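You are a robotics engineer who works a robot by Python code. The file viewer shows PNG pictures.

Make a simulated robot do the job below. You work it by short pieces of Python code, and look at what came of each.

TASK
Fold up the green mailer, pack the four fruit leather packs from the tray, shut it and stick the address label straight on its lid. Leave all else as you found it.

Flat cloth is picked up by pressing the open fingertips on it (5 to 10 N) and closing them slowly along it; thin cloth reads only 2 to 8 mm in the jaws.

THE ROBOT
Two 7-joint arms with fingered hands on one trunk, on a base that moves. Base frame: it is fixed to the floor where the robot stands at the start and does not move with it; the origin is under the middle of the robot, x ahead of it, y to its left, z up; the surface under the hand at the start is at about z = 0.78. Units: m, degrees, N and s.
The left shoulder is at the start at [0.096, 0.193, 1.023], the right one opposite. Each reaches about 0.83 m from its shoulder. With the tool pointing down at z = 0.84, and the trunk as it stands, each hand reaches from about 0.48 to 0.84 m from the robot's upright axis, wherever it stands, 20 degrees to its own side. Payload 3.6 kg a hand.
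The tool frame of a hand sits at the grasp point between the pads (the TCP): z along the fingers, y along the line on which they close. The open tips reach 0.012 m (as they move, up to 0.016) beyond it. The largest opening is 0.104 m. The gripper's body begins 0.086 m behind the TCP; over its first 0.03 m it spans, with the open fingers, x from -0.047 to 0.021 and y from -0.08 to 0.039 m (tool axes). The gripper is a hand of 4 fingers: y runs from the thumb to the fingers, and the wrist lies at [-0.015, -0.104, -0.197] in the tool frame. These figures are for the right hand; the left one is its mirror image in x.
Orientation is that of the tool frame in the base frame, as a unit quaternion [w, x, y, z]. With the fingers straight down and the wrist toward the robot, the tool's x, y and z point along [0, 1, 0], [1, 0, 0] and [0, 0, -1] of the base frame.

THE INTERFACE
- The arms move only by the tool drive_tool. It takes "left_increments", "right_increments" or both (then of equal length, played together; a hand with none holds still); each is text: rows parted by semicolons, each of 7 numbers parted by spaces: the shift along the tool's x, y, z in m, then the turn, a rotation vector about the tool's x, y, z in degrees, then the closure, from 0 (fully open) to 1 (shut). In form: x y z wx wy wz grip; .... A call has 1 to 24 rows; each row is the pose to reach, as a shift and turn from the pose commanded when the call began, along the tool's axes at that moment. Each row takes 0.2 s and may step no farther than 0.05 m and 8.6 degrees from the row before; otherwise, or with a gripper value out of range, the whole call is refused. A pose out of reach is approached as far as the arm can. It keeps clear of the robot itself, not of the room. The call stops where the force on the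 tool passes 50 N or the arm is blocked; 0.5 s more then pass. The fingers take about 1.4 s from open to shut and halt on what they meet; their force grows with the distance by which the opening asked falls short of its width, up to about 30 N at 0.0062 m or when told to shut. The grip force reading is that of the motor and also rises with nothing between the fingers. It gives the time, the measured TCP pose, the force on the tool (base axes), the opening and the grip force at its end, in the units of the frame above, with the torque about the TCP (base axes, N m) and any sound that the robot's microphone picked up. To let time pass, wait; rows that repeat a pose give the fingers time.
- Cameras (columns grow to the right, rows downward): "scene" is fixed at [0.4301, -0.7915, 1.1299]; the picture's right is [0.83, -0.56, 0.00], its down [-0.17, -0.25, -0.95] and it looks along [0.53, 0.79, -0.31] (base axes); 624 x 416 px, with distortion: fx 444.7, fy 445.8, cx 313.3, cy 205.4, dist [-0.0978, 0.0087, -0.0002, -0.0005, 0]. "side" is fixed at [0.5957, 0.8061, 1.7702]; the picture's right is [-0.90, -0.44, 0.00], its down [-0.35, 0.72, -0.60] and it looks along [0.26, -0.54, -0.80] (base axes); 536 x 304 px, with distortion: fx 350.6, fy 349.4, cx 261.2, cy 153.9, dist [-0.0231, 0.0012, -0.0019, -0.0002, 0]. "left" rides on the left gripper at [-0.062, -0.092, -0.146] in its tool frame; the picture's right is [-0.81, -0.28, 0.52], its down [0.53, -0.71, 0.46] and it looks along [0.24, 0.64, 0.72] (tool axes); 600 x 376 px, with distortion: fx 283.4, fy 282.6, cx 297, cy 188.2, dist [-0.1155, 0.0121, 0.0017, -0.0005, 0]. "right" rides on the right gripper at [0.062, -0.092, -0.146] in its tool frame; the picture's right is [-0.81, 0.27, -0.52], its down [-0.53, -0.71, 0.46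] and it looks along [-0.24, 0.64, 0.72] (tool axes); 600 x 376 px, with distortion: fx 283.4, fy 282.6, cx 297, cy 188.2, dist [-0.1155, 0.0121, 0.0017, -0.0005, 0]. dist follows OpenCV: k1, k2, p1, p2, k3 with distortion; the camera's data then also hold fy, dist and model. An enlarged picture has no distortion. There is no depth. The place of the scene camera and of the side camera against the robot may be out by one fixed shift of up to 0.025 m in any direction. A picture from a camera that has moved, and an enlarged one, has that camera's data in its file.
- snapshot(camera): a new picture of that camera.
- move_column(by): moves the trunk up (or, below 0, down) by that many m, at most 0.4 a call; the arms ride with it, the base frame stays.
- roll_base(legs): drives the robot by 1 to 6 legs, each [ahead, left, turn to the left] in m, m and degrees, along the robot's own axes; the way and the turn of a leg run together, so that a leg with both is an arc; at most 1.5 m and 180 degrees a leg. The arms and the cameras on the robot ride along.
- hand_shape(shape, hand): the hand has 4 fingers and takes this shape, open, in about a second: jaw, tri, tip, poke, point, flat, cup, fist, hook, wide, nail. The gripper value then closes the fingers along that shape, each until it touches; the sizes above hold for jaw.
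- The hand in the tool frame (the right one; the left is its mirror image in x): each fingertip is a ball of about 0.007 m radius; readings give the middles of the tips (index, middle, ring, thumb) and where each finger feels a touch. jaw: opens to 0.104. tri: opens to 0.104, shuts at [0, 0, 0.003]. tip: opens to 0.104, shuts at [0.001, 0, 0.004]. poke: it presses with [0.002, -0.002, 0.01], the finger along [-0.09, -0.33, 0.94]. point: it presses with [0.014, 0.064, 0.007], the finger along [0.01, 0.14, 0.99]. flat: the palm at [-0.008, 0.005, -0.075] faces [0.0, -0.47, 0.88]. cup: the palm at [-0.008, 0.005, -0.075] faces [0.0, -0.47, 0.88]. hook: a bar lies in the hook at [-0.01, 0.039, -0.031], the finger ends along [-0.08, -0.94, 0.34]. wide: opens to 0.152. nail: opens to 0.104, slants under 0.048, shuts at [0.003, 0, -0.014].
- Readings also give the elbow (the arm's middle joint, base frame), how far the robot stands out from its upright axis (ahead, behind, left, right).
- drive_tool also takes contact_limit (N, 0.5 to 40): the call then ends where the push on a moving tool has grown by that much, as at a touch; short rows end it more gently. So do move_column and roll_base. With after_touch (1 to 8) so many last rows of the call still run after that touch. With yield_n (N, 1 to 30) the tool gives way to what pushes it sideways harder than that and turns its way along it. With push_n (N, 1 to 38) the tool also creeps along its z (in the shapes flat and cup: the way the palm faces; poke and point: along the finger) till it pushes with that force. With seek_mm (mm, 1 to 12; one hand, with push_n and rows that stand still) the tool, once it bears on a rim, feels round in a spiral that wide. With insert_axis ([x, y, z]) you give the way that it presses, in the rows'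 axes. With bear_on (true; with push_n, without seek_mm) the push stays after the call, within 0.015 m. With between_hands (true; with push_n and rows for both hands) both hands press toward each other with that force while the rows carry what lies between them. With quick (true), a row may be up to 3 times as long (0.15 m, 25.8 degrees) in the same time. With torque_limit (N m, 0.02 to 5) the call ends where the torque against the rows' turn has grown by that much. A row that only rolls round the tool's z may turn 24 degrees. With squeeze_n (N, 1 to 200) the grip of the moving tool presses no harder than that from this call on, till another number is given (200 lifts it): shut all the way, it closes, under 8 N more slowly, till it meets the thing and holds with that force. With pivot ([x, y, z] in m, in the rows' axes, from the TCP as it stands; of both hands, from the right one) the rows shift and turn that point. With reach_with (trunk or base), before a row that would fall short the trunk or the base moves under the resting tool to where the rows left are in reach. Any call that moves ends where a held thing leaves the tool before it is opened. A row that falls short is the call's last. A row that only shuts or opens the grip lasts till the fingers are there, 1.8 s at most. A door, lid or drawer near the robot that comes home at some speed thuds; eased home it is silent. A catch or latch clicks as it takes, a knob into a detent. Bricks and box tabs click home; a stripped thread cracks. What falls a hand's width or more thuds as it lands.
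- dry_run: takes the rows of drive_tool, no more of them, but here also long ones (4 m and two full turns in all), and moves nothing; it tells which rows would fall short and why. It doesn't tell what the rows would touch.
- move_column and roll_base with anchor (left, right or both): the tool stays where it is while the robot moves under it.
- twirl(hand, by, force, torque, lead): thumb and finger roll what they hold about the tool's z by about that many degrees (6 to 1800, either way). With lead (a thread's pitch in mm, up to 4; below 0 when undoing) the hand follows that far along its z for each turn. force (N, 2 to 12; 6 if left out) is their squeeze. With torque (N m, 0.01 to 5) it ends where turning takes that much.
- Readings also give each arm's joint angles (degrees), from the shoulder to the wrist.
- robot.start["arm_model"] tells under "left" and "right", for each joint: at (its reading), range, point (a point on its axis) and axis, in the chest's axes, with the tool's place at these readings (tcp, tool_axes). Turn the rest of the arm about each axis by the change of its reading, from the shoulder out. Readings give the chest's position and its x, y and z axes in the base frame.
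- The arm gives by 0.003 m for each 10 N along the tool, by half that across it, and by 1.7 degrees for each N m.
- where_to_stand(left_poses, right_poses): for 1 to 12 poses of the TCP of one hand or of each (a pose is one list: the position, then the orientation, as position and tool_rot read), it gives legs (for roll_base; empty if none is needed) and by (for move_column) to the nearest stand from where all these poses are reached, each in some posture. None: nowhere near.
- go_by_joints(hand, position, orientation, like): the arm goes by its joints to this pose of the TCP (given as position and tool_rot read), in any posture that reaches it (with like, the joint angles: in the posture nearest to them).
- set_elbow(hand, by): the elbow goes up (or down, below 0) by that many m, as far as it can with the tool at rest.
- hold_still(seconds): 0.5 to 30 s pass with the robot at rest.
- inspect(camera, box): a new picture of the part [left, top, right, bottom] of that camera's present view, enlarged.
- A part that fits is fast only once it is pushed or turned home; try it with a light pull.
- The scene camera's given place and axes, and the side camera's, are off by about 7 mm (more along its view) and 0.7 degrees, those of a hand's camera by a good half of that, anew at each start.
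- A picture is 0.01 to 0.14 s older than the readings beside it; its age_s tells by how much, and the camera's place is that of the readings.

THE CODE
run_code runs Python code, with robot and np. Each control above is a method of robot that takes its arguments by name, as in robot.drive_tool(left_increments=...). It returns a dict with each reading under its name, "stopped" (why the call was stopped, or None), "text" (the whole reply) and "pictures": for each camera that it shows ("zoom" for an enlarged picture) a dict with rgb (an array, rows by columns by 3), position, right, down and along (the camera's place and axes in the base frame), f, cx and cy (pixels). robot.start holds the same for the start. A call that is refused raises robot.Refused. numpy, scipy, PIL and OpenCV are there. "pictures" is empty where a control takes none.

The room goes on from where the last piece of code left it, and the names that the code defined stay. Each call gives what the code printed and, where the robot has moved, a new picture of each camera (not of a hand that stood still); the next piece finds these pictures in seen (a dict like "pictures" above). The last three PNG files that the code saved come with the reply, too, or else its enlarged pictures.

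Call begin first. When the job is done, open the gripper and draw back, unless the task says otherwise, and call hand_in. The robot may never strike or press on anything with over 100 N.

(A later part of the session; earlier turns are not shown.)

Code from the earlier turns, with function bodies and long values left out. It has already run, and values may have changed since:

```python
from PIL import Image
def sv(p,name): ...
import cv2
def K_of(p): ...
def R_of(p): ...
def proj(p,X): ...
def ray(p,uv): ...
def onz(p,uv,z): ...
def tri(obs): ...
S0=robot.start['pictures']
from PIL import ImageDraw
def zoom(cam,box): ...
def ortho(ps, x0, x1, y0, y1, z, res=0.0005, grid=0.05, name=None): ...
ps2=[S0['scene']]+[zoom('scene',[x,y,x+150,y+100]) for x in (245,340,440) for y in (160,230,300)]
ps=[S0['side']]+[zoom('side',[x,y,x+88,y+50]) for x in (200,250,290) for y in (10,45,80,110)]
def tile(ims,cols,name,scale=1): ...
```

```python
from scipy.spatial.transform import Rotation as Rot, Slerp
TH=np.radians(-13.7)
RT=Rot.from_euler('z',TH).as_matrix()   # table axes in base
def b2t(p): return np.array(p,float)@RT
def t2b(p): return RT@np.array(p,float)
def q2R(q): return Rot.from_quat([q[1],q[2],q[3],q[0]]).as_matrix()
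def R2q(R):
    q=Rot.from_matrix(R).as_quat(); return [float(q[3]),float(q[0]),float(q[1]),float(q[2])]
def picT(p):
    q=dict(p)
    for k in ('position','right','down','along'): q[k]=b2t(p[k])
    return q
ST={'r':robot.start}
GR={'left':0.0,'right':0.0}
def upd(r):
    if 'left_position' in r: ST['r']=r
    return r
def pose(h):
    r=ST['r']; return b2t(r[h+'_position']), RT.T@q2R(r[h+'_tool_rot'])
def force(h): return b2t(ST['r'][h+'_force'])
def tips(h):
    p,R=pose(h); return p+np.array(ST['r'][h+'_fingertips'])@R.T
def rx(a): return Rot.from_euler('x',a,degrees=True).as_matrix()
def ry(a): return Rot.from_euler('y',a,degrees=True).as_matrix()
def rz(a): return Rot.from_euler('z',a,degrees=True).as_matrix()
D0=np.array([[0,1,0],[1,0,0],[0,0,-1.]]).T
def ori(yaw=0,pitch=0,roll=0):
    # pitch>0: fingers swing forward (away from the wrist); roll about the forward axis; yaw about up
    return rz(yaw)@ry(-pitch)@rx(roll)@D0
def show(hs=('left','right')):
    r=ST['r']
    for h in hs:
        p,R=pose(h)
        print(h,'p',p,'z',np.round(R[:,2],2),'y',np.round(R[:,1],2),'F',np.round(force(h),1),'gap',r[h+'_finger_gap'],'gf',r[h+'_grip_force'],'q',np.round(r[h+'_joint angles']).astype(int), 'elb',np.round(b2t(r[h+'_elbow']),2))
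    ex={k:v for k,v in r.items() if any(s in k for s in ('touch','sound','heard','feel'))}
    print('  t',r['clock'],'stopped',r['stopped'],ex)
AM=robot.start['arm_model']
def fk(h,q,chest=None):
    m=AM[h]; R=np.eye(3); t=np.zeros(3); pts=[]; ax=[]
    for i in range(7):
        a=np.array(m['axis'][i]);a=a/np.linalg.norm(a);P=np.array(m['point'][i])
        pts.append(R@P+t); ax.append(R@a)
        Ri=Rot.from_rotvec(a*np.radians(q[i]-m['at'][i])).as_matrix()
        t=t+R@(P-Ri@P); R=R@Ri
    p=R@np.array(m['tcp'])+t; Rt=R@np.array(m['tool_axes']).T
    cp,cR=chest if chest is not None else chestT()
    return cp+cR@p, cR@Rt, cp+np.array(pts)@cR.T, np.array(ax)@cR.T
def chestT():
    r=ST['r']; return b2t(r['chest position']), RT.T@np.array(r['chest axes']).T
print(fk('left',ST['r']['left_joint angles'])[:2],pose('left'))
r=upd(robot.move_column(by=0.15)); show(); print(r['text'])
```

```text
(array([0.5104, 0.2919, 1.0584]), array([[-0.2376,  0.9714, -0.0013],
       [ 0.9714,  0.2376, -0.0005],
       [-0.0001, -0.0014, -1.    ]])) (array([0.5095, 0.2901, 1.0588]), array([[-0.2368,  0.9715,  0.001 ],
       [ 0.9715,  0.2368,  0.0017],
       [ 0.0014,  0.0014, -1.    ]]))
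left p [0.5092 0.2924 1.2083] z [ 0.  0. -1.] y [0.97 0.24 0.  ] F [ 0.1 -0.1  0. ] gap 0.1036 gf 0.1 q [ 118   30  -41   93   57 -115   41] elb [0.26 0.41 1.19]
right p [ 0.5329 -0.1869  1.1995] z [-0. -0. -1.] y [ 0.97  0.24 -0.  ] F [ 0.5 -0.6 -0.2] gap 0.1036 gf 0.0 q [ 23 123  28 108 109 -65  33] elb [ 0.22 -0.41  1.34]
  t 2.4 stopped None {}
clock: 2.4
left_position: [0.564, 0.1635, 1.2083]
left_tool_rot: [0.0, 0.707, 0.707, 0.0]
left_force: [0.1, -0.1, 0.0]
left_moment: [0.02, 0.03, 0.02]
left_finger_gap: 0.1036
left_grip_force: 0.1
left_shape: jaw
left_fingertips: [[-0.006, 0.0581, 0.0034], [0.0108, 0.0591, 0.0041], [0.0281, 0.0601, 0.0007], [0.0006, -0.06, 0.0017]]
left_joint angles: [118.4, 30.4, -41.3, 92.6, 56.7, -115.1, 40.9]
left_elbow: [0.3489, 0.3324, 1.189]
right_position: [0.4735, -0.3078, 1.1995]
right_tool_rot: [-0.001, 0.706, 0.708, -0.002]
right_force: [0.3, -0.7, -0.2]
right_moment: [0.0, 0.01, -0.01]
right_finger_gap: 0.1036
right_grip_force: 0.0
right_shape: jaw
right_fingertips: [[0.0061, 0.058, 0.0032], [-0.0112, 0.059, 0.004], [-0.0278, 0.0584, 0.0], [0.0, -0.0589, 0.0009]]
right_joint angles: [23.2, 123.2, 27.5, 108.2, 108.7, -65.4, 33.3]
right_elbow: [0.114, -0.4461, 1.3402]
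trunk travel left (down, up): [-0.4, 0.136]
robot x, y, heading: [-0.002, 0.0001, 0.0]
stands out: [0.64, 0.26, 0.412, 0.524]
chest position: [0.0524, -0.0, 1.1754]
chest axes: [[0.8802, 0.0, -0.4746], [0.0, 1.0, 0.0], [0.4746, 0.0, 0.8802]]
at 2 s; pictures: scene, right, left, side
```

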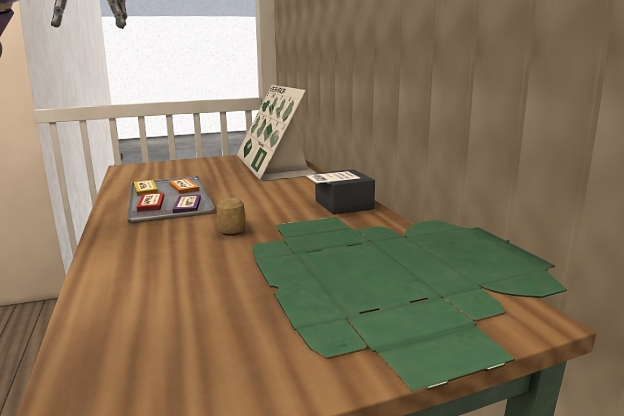

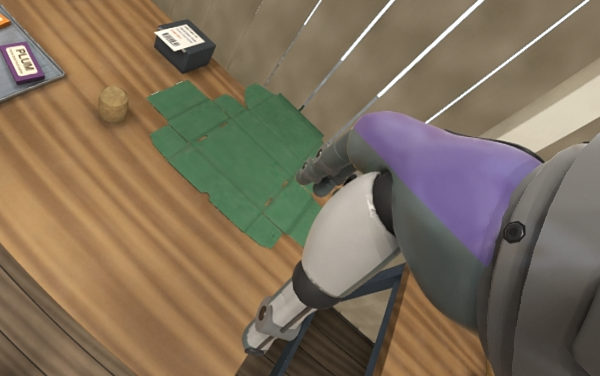

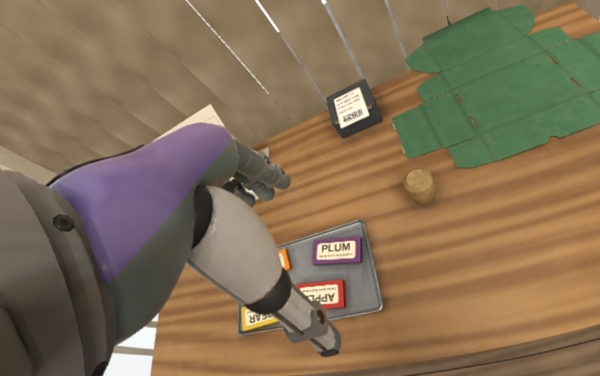

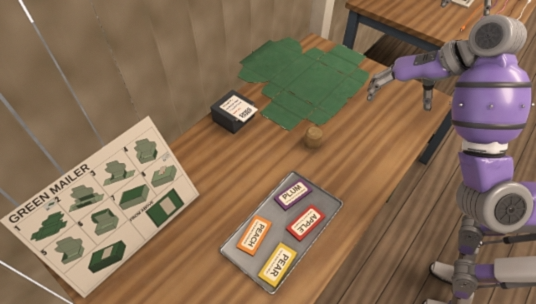

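```python
from scipy.optimize import least_squares
def ik(h,p,R,q0=None,chest=None,margin=3,wreg=0.002):
    m=AM[h]; rg=np.array(m['range']); lo=rg[:,0]+margin; hi=rg[:,1]-margin
    q0=np.array(ST['r'][h+'_joint angles'] if q0 is None else q0,float); qs=np.clip(q0,lo+1e-3,hi-1e-3)
    ch=chest if chest is not None else chestT()
    def f(q):
        pp,RR,_,_=fk(h,q,ch)
        return np.r_[(pp-p)*10,Rot.from_matrix(RR@R.T).as_rotvec()*2,np.radians(q-q0)*wreg]
    s=least_squares(f,qs,bounds=(lo,hi),x_scale=50,max_nfev=80)
    e=f(s.x); return s.x,np.linalg.norm(e[:3])/10,np.degrees(np.linalg.norm(e[3:6])/2)
def interp(p0,R0,p1,R1,n):
    rv=Rot.from_matrix(R0.T@R1).as_rotvec()
    return [(p0+(p1-p0)*k/n,R0@Rot.from_rotvec(rv*k/n).as_matrix()) for k in range(1,n+1)]
def nsteps(p0,R0,p1,R1,step,astep):
    return max(1,int(np.ceil(np.linalg.norm(p1-p0)/step-1e-6)),int(np.ceil(np.degrees(Rot.from_matrix(R0.T@R1).magnitude())/astep-1e-6)))
def rowstr(p0,R0,seq):
    out=[]
    for p,R,g in seq:
        d=R0.T@(p-p0); w=np.degrees(Rot.from_matrix(R0.T@R).as_rotvec())
        out.append('%.5f %.5f %.5f %.3f %.3f %.3f %.4f'%(*d,*w,g))
    return '; '.join(out)
def norm_wps(h,wps):
    if isinstance(wps,tuple): wps=[wps]
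    p,R=pose(h); g=GR[h]; o=[]
    for w in wps:
        if w[0] is not None: p=np.array(w[0],float)
        if len(w)>1 and w[1] is not None: R=w[1]
        if len(w)>2 and w[2] is not None: g=w[2]
        o.append((p,R,g))
    return o
def plan(W,step,astep):
    hs=list(W); W={h:norm_wps(h,W[h]) for h in hs}; n=max(len(W[h]) for h in hs)
    for h in hs: W[h]+= [W[h][-1]]*(n-len(W[h]))
    cur={h:(*pose(h),GR[h]) for h in hs}; seq={h:[] for h in hs}
    for i in range(n):
        k=max(nsteps(cur[h][0],cur[h][1],W[h][i][0],W[h][i][1],step,astep) for h in hs)
        for h in hs:
            for j,(p,R) in enumerate(interp(cur[h][0],cur[h][1],W[h][i][0],W[h][i][1],k)):
                seq[h].append((p,R,cur[h][2]+(W[h][i][2]-cur[h][2])*(j+1)/k))
            cur[h]=W[h][i]
    return seq
def extra(r):
    ks=set(robot.start.keys())
    out=[]
    for l in r['text'].split('\n'):
        k=l.split(':')[0]
        if k not in ks and not l.startswith('at '): out.append(l)
    return out
def go(left=None,right=None,step=0.025,astep=6,quiet=False,**kw):
    W={h:w for h,w in (('left',left),('right',right)) if w is not None}
    seq=plan(W,step,astep); hs=list(W); n=len(seq[hs[0]]); base={h:pose(h) for h in hs}
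    nch=int(np.ceil(n/24)); sz=int(np.ceil(n/nch))
    for i in range(0,n,sz):
        a={h+'_increments':rowstr(*base[h],seq[h][i:i+sz]) for h in hs}
        r=upd(robot.drive_tool(**a,**kw))
        for h in hs: base[h]=seq[h][min(n,i+sz)-1][:2]; GR[h]=seq[h][min(n,i+sz)-1][2]
        ex=extra(r)
        if ex: print('   >>',ex)
        if r['stopped']: print('   STOPPED',r['stopped']); break
        if 'push_n' not in kw and any(np.linalg.norm(pose(h)[0]-base[h][0])>0.012 for h in hs): print('   SHORT'); r['stopped']='short'; break
    if not quiet: show(hs)
    return r
def dry(left=None,right=None):
    W={h:w for h,w in (('left',left),('right',right)) if w is not None}
    a={h+'_increments':rowstr(*pose(h),norm_wps(h,W[h])) for h in W}
    r=robot.dry_run(**a); print(r['text']); return r
def snap(c): return picT(robot.snapshot(camera=c)['pictures'][c])
def zoomT(c,box): return picT(zoom(c,box))
def baseT():
    x,y,hd=ST['r']['robot x, y, heading']; return np.r_[b2t([x,y,0])[:2],hd-np.degrees(TH)]
P1={k:picT(v) for k,v in seen.items()}
print(onz(picT(S0['side']),[[346,8],[487,68]],0.78))
r=upd(robot.roll_base(legs=[[0,0,-13.7],[0.08,-0.05,0]])); show(); print(extra(r),baseT(),r['stands out'])
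```

```text
[[ 1.1244 -0.6512  0.78  ]
 [ 0.3988 -0.638   0.78  ]]
left p [0.6424 0.1136 1.2084] z [-0. -0. -1.] y [ 1.  0. -0.] F [-0.1 -0.2  0. ] gap 0.1036 gf 0.1 q [ 118   30  -41   92   57 -115   41] elb [0.43 0.28 1.19]
right p [ 0.5517 -0.358   1.201 ] z [-0. -0. -1.] y [ 1.  0. -0.] F [-0.2  0.4 -0.2] gap 0.1036 gf 0.0 q [ 23 123  28 108 109 -65  33] elb [ 0.19 -0.5   1.35]
  t 4.9 stopped None {}
[] [ 0.0804 -0.0501  0.    ] [0.64, 0.26, 0.412, 0.524]
at 5 s; pictures: scene, right, left, side
```

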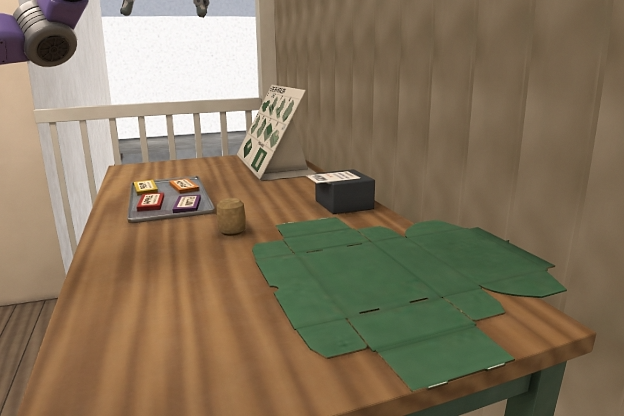

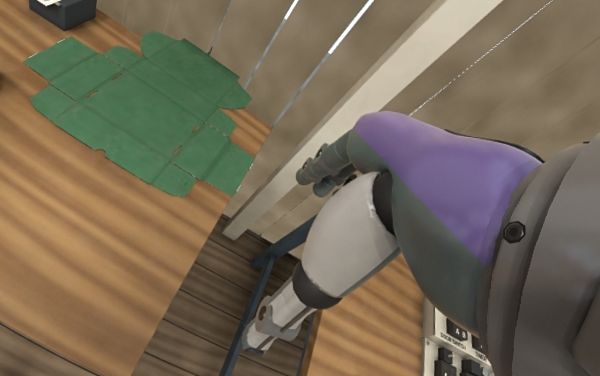

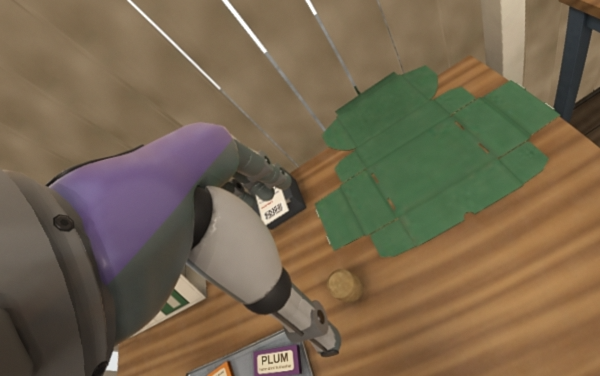

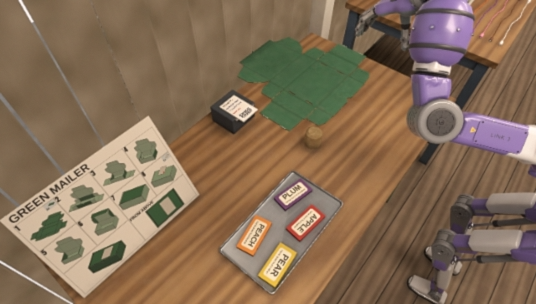

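```python
P2={k:picT(v) for k,v in seen.items()}
rng=np.random.default_rng(0)
def postures(h,p,R,n=12,chest=None,pr=True):
    rg=np.array(AM[h]['range']); out=[]
    for i in range(n):
        q0=rg[:,0]+(rg[:,1]-rg[:,0])*rng.uniform(0.1,0.9,7)
        q,e,a=ik(h,np.array(p),R,q0,chest)
        if e<0.002 and a<1:
            mg=np.min(np.minimum(q-rg[:,0],rg[:,1]-q)); out.append((mg,q))
    out.sort(key=lambda t:-t[0])
    if pr:
        for mg,q in out[:6]: print(h,round(mg),np.round(q).astype(int),'elb',np.round(fk(h,q,chest)[2][3],2))
    return out
print(chestT())
postures('left',[0.72,0.12,0.98],ori(-25,10));
postures('right',[0.72,-0.22,0.98],ori(25,10));
postures('right',[0.85,-0.12,0.80],ori(25,10));
```

```text
(array([ 0.1317, -0.0494,  1.1751]), array([[ 0.8805, -0.0016,  0.474 ],
       [ 0.0013,  1.    ,  0.001 ],
       [-0.4741, -0.0003,  0.8805]]))
left 51 [ 90  44 -50  93  59 -64  15] elb [0.37 0.34 1.07]
left 30 [ 74  21 -14  93  38 -85  -5] elb [0.38 0.25 0.98]
left 19 [ 122   50  -97   93 -107   42 -153] elb [0.37 0.36 1.18]
left 10 [  97   47  -60   93 -118   59 -162] elb [0.37 0.35 1.09]
left 9 [ -34  138   47   93  -96   23 -146] elb [0.38 0.34 1.26]
left 6 [  73    4    4   93 -158   95  160] elb [0.39 0.17 0.96]
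right 51 [ 92  45 -53  93  60 -62  15] elb [ 0.37 -0.45  1.08]
right 39 [ 79  34 -29  93  49 -76   5] elb [ 0.37 -0.4   1.02]
right 39 [ 79  33 -28  93  49 -76   5] elb [ 0.37 -0.4   1.01]
right 39 [ 130   49 -108   93   76  -36   29] elb [ 0.37 -0.46  1.2 ]
right 35 [ 77  29 -22  93  45 -80   1] elb [ 0.38 -0.38  1.  ]
right 12 [-39 135  54  93  81 -27  33] elb [ 0.37 -0.45  1.24]
at 5 s; pictures: none, as the robot has not moved
```

```python
def goj(h,p,R,like=None):
    a=dict(hand=h,position=[float(x) for x in t2b(p)],orientation=R2q(RT@R))
    if like is not None: a['like']=[float(x) for x in like]
    r=upd(robot.go_by_joints(**a)); print(extra(r)); show([h]); return r
goj('left',[0.72,0.12,1.02],ori(-25,10),[90,44,-50,93,59,-64,15])
goj('right',[0.72,-0.22,1.02],ori(25,10),[90,44,-50,93,59,-64,15])
```

```text
[]
left p [0.7196 0.1201 1.0196] z [ 0.16 -0.07 -0.98] y [ 0.89 -0.42  0.18] F [-0.1  1.  -0.2] gap 0.1037 gf 0.2 q [ 93  42 -47  93  60 -70  14] elb [0.38 0.34 1.08]
  t 6.5 stopped None {}
[]
right p [ 0.72   -0.2187  1.019 ] z [ 0.16  0.07 -0.98] y [0.89 0.42 0.17] F [-0.3  0.7  0.3] gap 0.1036 gf 0.0 q [ 94  43 -47  93  60 -70  14] elb [ 0.38 -0.44  1.08]
  t 9.5 stopped None {}
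at 10 s; pictures: scene, right, left, side
```

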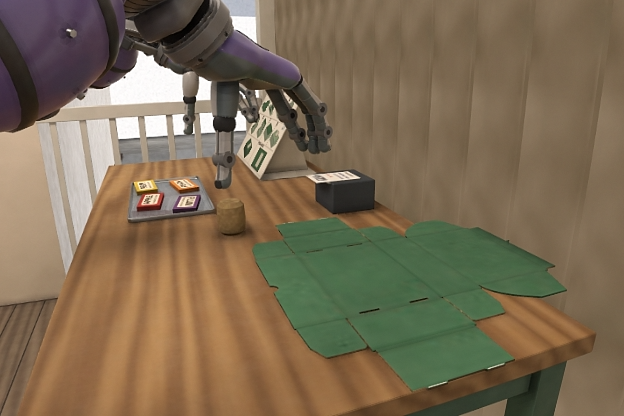

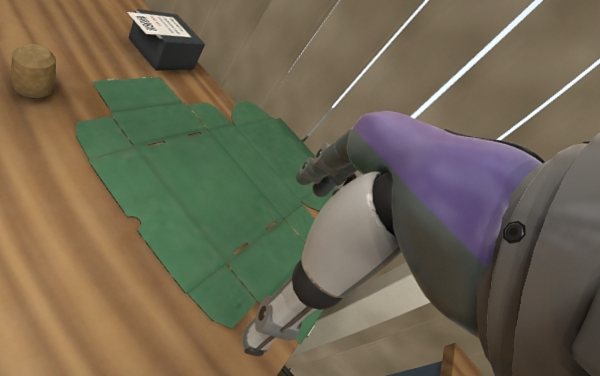

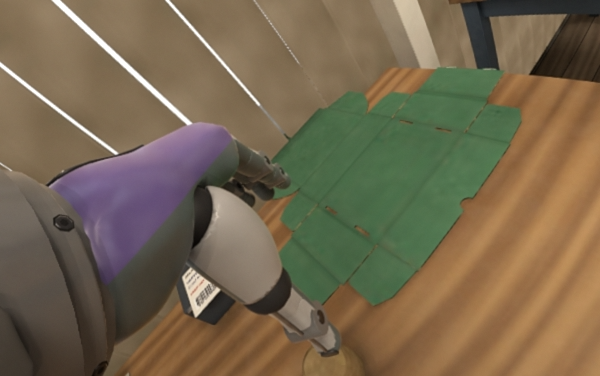

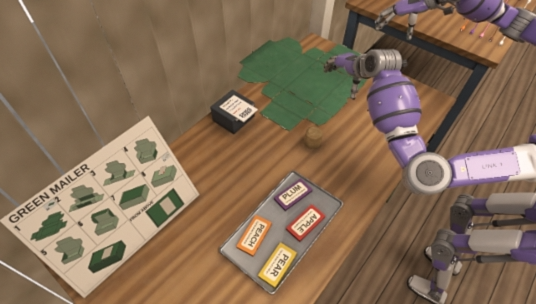

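```python
CAL=[]
def calshot(c):
    w,h=600,376
    ps=[snap(c)]
    for x in (0,200,400) :
        for y in (0,125,250):
            ps.append(zoomT(c,[x,y,x+200,y+126]))
    CAL.append((c,pose(c),ps))
calshot('left');calshot('right')
go(right=([0.72,-0.2,0.90],ori(0,0)))
def shape(h,s):
    r=upd(robot.hand_shape(shape=s,hand=h)); GR[h]=0.0; return r
ims=[]
SC=picT(S0['scene'])
def around(c,X,wid):
    p=snap(c); uv=proj(p,X)[0]; H,W=p['rgb'].shape[:2]; hh=wid*H/W
    x0=np.clip(uv[0]-wid/2,0,W-wid); y0=np.clip(uv[1]-hh/2,0,H-hh)
    return zoomT(c,[x0,y0,x0+wid,y0+hh])
for s,g in (('poke',0),('point',0),('nail',0),('nail',0.62),('nail',1),('hook',0)):
    if ST['r']['right_shape']!=s: shape('right',s)
    if g: go(right=(None,None,g),quiet=True)
    print(s,g,ST['r']['right_fingertips'],ST['r']['right_finger_gap'])
    ims.append(around('scene',[0.70,-0.2,0.96],250))
tile(ims,2,'a.png')
```

```text
>> ["right joints allow a turn about the tool's z of: [100.0, -90.0]"]
right p [ 0.7201 -0.201   0.8995] z [-0.    0.01 -1.  ] y [ 1.  0. -0.] F [-0.7 -0.5  0.1] gap 0.1036 gf 0.1 q [ 87  33 -55  88  38 -77  43] elb [ 0.4  -0.39  1.04]
  t 11.0 stopped None {}
poke 0 [[0.0014, 0.0073, 0.0049], [-0.0091, -0.0027, -0.0416], [-0.0252, -0.0072, -0.0513], [0.0104, 0.0017, -0.039]] 0.0
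point 0 [[0.0144, 0.0651, -0.0018], [-0.0092, -0.0065, -0.0552], [-0.0246, -0.0106, -0.0585], [0.0191, 0.0334, -0.027]] 0.0
nail 0 [[0.0006, 0.0593, 0.002], [-0.0095, -0.0039, -0.0467], [-0.0253, -0.0066, -0.056], [0.0026, -0.0551, 0.003]] 0.0995
   >> ['left_mean force: [-0.25, 0.04, -0.06]', 'right_mean force: [-0.06, -0.12, 0.13]', "right joints allow a turn about the tool's z of: [100.0, -90.0]"]
nail 0.62 [[0.0011, 0.0267, -0.0131], [-0.0095, -0.0039, -0.0467], [-0.0258, -0.007, -0.0549], [0.0023, -0.0282, -0.0149]] 0.0412
   >> ['left_mean force: [0.03, -0.11, 0.06]', 'right_mean force: [0.03, -0.03, -0.03]', "right joints allow a turn about the tool's z of: [100.0, -90.0]"]
nail 1 [[0.0033, 0.005, -0.0124], [-0.0095, -0.0039, -0.0467], [-0.0258, -0.007, -0.0549], [0.0019, -0.0067, -0.0134]] 0.0002
hook 0 [[0.0082, 0.0343, -0.0153], [-0.0098, 0.0406, -0.0097], [-0.0281, 0.0324, -0.015], [0.0477, 0.0491, -0.0434]] 0.0399
at 21 s; pictures: scene, right, side, a.png
```

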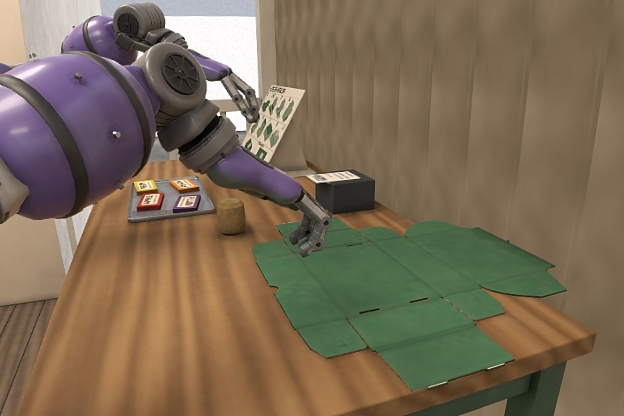

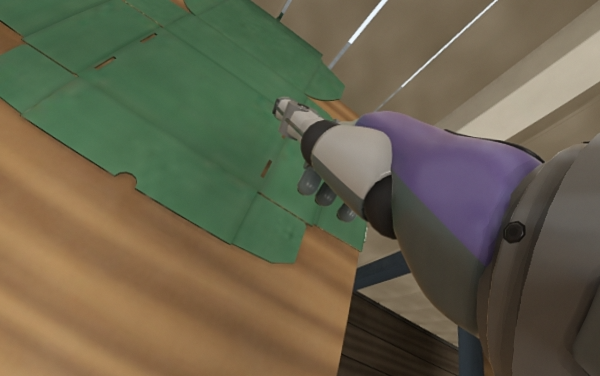

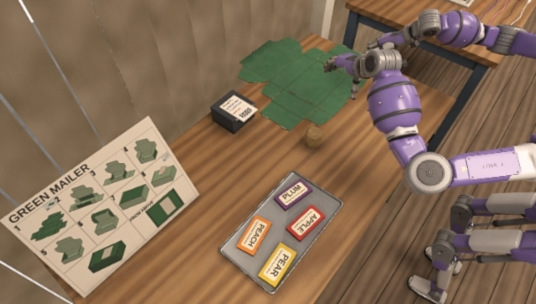

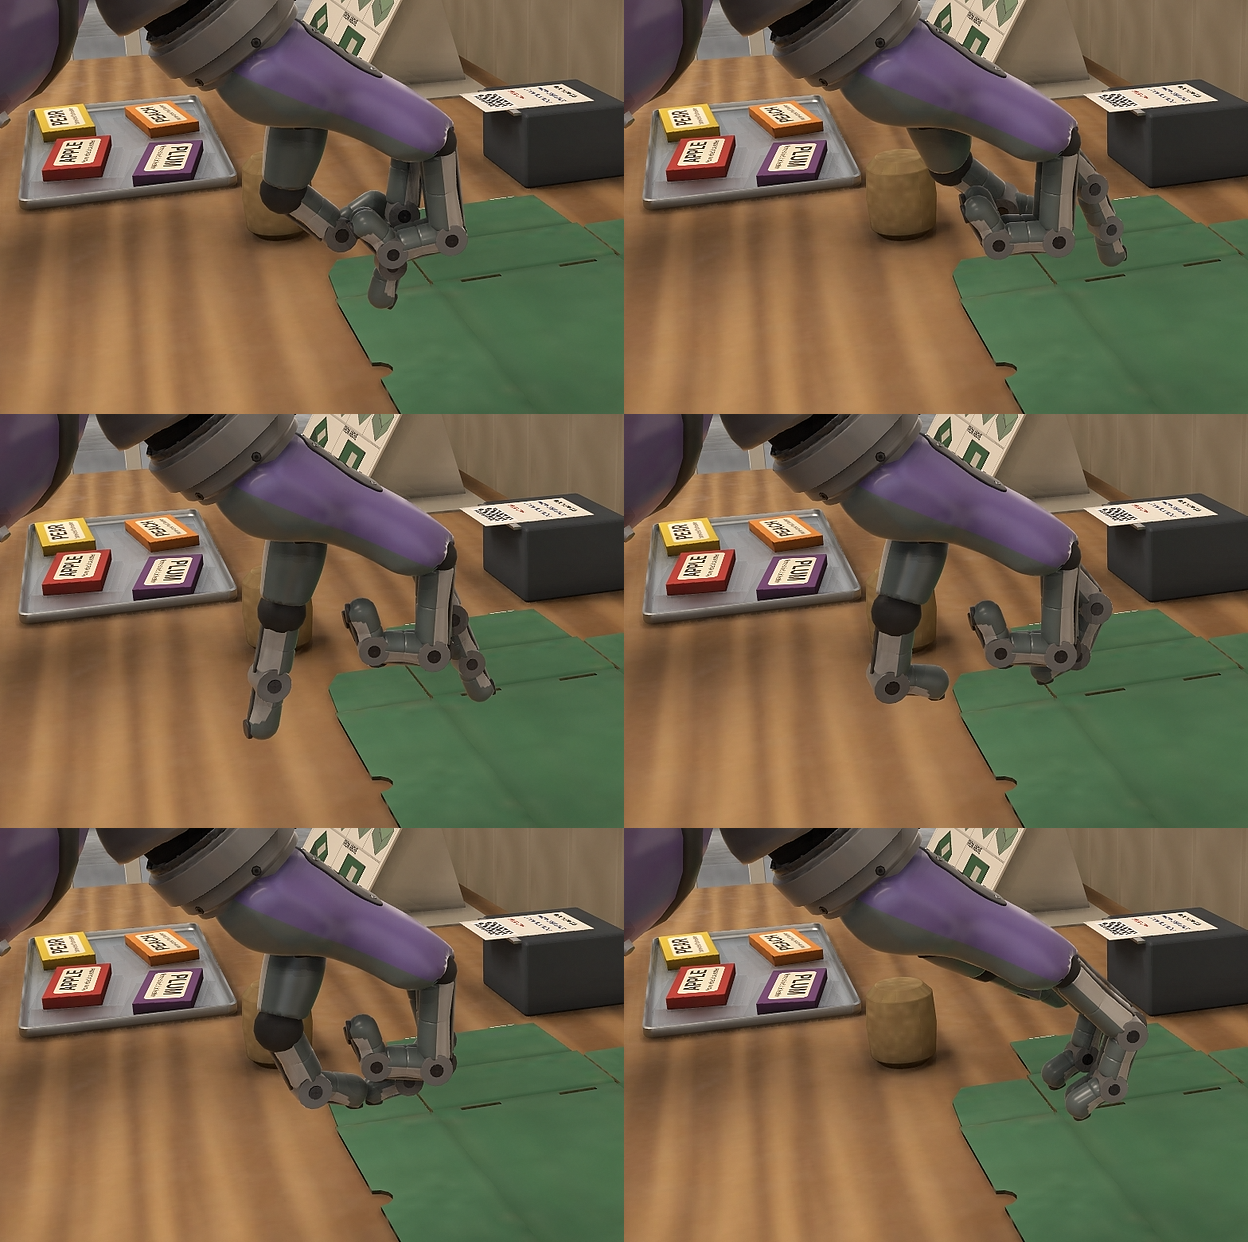

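```python
calshot('right')
shape('right','nail'); go(right=(None,None,0.62),quiet=True)
ims=[around('scene',[0.72,-0.2,0.925],104)]
ims.append(zoomT('right',[230,150,370,238]))
shape('right','jaw'); go(right=(None,None,1),quiet=True)
print(ST['r']['right_fingertips'])
ims.append(around('scene',[0.72,-0.2,0.93],170))
shape('right','tip'); go(right=(None,None,1),quiet=True)
print(ST['r']['right_fingertips'])
ims.append(around('scene',[0.72,-0.2,0.93],170))
tile(ims,2,'a.png')
shape('right','poke')
go(right=([0.70,-0.15,0.815],ori(0,0)))
go(right=([0.70,-0.15,0.775],),step=0.003,contact_limit=2)
print(tips('right'))
r=upd(robot.hold_still(seconds=0.5)); show(['right']); print(tips('right'))
calshot('right')
```

```text
>> ['left_mean force: [-0.22, 0.0, 0.15]', 'right_mean force: [0.17, 0.01, 0.08]', "right joints allow a turn about the tool's z of: [100.0, -90.0]"]
   >> ['left_mean force: [-0.12, -0.03, -0.11]', 'right_mean force: [-0.12, -0.17, -0.13]', "right joints allow a turn about the tool's z of: [100.0, -90.0]"]
[[0.006, 0.0035, 0.0042], [-0.0112, 0.0027, 0.0045], [-0.027, 0.0042, -0.0005], [-0.0002, -0.0077, 0.0026]]
   >> ['left_mean force: [0.04, 0.12, 0.04]', 'right_mean force: [-0.11, -0.05, 0.02]', "right joints allow a turn about the tool's z of: [100.0, -90.0]"]
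[[0.001, 0.0535, 0.004], [-0.0092, -0.0038, -0.047], [-0.0248, -0.0072, -0.0553], [0.0, -0.0221, 0.0031]]
   >> ["right joints allow a turn about the tool's z of: [90.0, -100.0]"]
right p [ 0.6996 -0.1522  0.8148] z [ 0. -0. -1.] y [ 1. -0.  0.] F [ 0.1 -0.3 -0.4] gap 0.0 gf 0.0 q [ 79  27 -59  87  27 -72  51] elb [ 0.38 -0.36  0.99]
  t 38.9 stopped None {}
   >> ['right_touch: [[0.0048, 0.0051, 0.0121], -, -, -]', "right joints allow a turn about the tool's z of: [90.0, -90.0]", "stopped in row 11 (right hand): the force on the tool changed by as much as was asked; the commanded pose now lies on the row's line, as far along as the tool got"]
   STOPPED stopped in row 11 (right hand): the force on the tool changed by as much as was asked; the commanded pose now lies on the row's line, as far along as the tool got
right p [ 0.6995 -0.1495  0.7909] z [ 0. -0. -1.] y [ 1. -0.  0.] F [-0.7  0.3  1.8] gap 0.0 gf 0.1 q [ 78  27 -61  84  26 -69  52] elb [ 0.38 -0.36  0.99]
  t 41.5 stopped stopped in row 11 (right hand): the force on the tool changed by as much as was asked; the commanded pose now lies on the row's line, as far along as the tool got {'right_touch': [[0.0048, 0.0051, 0.0121], None, None, None]}
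[[ 0.7015 -0.1478  0.7872]
 [ 0.6952 -0.1581  0.8379]
 [ 0.6916 -0.1745  0.8468]
 [ 0.6964 -0.1431  0.8322]]
right p [ 0.7    -0.1499  0.7908] z [ 0. -0. -1.] y [ 1. -0.  0.] F [ 0.2 -1.2  0.1] gap 0.0 gf 0.0 q [ 78  27 -61  84  26 -69  52] elb [ 0.38 -0.36  0.99]
  t 42.0 stopped None {}
[[ 0.6995 -0.1477  0.7878]
 [ 0.6958 -0.1585  0.8378]
 [ 0.6922 -0.1748  0.8468]
 [ 0.697  -0.1434  0.8321]]
at 42 s; pictures: scene, right, side, a.png
```

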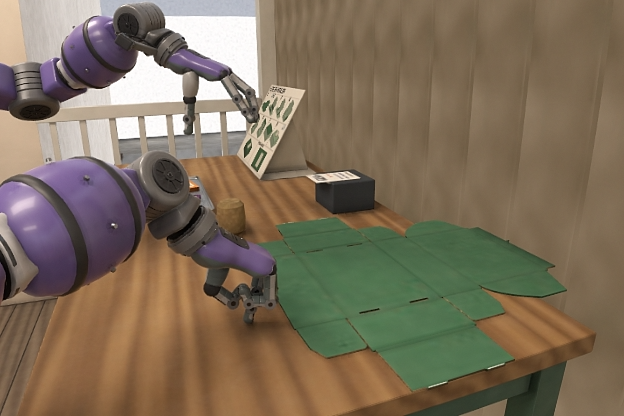

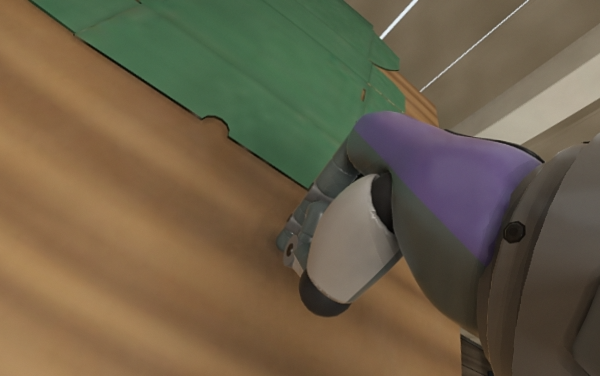

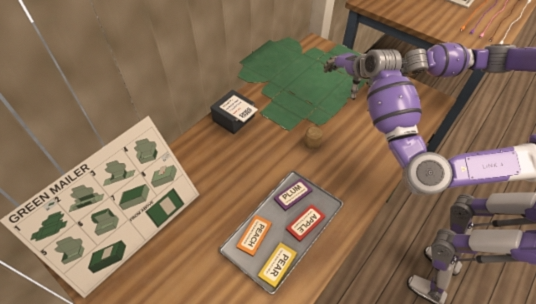

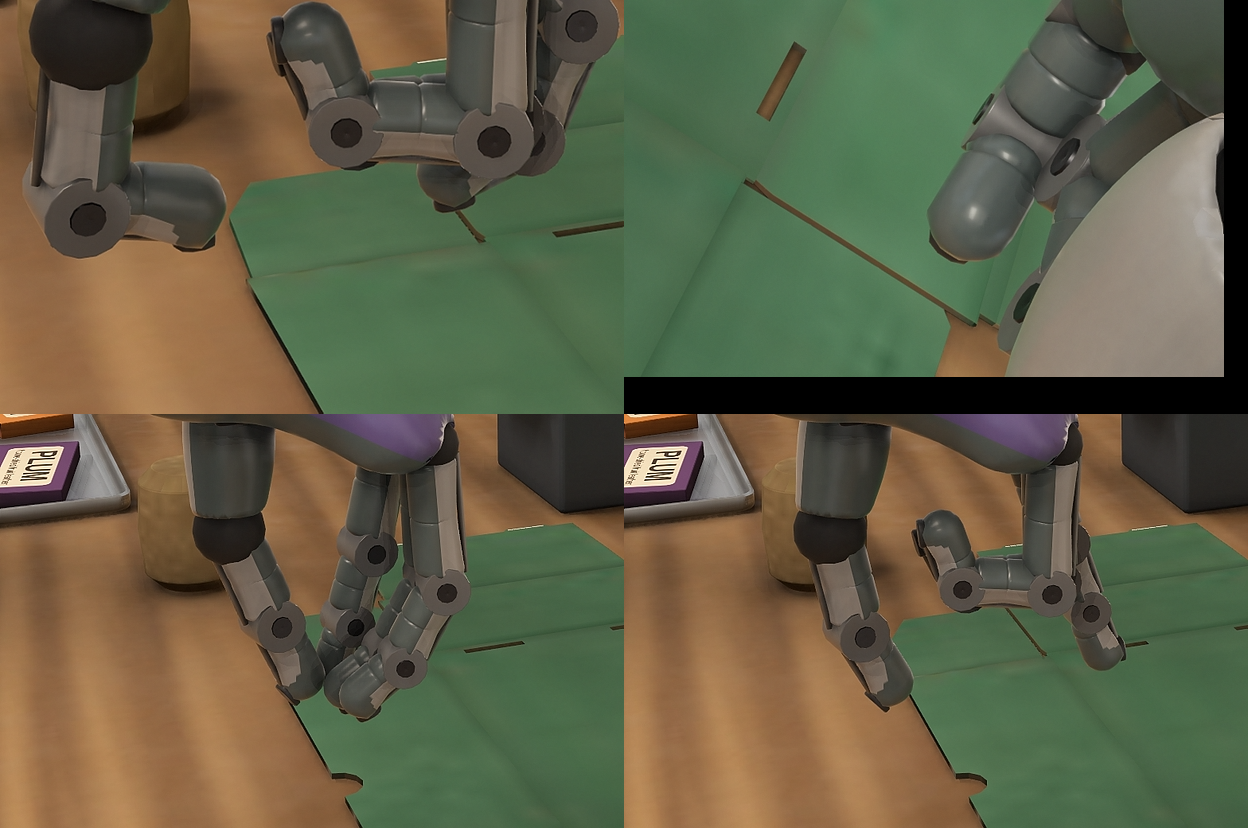

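```python
_extra=extra
def extra(r): return [l for l in _extra(r) if 'joints allow' not in l and 'mean force' not in l and not l.startswith('stopped')]
ZT=0.779
go(right=([0.70,-0.15,0.86],),quiet=True)
go(right=([0.80,-0.20,0.96],ori(10,-10)));calshot('right')
go(right=([0.74,-0.12,0.98],ori(-25,0)));calshot('right')
go(right=([0.62,-0.36,1.0],ori(10,10)));calshot('right')
shape('left','poke')
go(left=([0.80,0.08,0.96],ori(-10,-10)));calshot('left')
go(left=([0.74,0.0,0.98],ori(25,0)));calshot('left')
go(left=([0.72,0.06,0.90],ori(0,0)));calshot('left')
go(left=([0.62,0.24,1.0],ori(-10,10)));calshot('left')
SIDE=[picT(p) for p in ps]; SCN=[picT(p) for p in ps2]
ref=ortho(SIDE,0.72,1.30,-0.40,0.28,0.782,grid=0.05,name='a.png')
tile([ortho(c[2],0.72,1.30,-0.40,0.28,0.782,res=0.0015,grid=0.1) for c in CAL],4,'b.png')
```

```text
right p [ 0.8004 -0.1974  0.9599] z [-0.18 -0.03 -0.98] y [ 0.97  0.17 -0.18] F [-1.  -0.   0.5] gap 0.0 gf 0.1 q [108  13 -52  38  51 -76   8] elb [ 0.46 -0.29  1.13]
  t 44.7 stopped None {}
right p [ 0.7399 -0.119   0.981 ] z [ 0.   -0.01 -1.  ] y [ 0.91 -0.42  0.  ] F [ 0.2 -0.5 -0.4] gap 0.0 gf 0.0 q [101  14 -59  75  29 -99  68] elb [ 0.45 -0.29  1.09]
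  t 46.5 stopped None {}
right p [ 0.6195 -0.3613  0.997 ] z [ 0.17  0.03 -0.98] y [0.97 0.17 0.17] F [ 0.  -0.6  0.3] gap 0.0 gf 0.0 q [ 78  75 -42 115  63 -59  30] elb [ 0.24 -0.54  1.12]
  t 49.2 stopped None {}
left p [0.8009 0.08   0.9577] z [-0.17  0.03 -0.98] y [ 0.97 -0.18 -0.17] F [-0.9 -0.3  0.8] gap 0.0 gf 0.0 q [109  11 -56  37  54 -74  10] elb [0.46 0.18 1.13]
  t 52.5 stopped None {}
left p [ 0.7413 -0.0001  0.9808] z [ 0.01 -0.   -1.  ] y [0.91 0.42 0.  ] F [ 0.1  0.7 -0.3] gap 0.0 gf 0.0 q [104  11 -63  72  31 -98  71] elb [0.45 0.18 1.1 ]
  t 54.5 stopped None {}
left p [0.718  0.059  0.9004] z [-0.01 -0.   -1.  ] y [ 1.    0.01 -0.01] F [ 0.6 -0.4  0. ] gap 0.0 gf 0.1 q [ 93  30 -63  87  39 -78  51] elb [0.41 0.27 1.06]
  t 56.0 stopped None {}
left p [0.6217 0.2394 1.0016] z [ 0.18 -0.03 -0.98] y [ 0.97 -0.17  0.18] F [0.1 0.  0.1] gap 0.0 gf 0.1 q [ 85  74 -49 117  61 -60  33] elb [0.25 0.43 1.12]
  t 58.7 stopped None {}
at 59 s; pictures: scene, right, left, side, a.png, b.png
```

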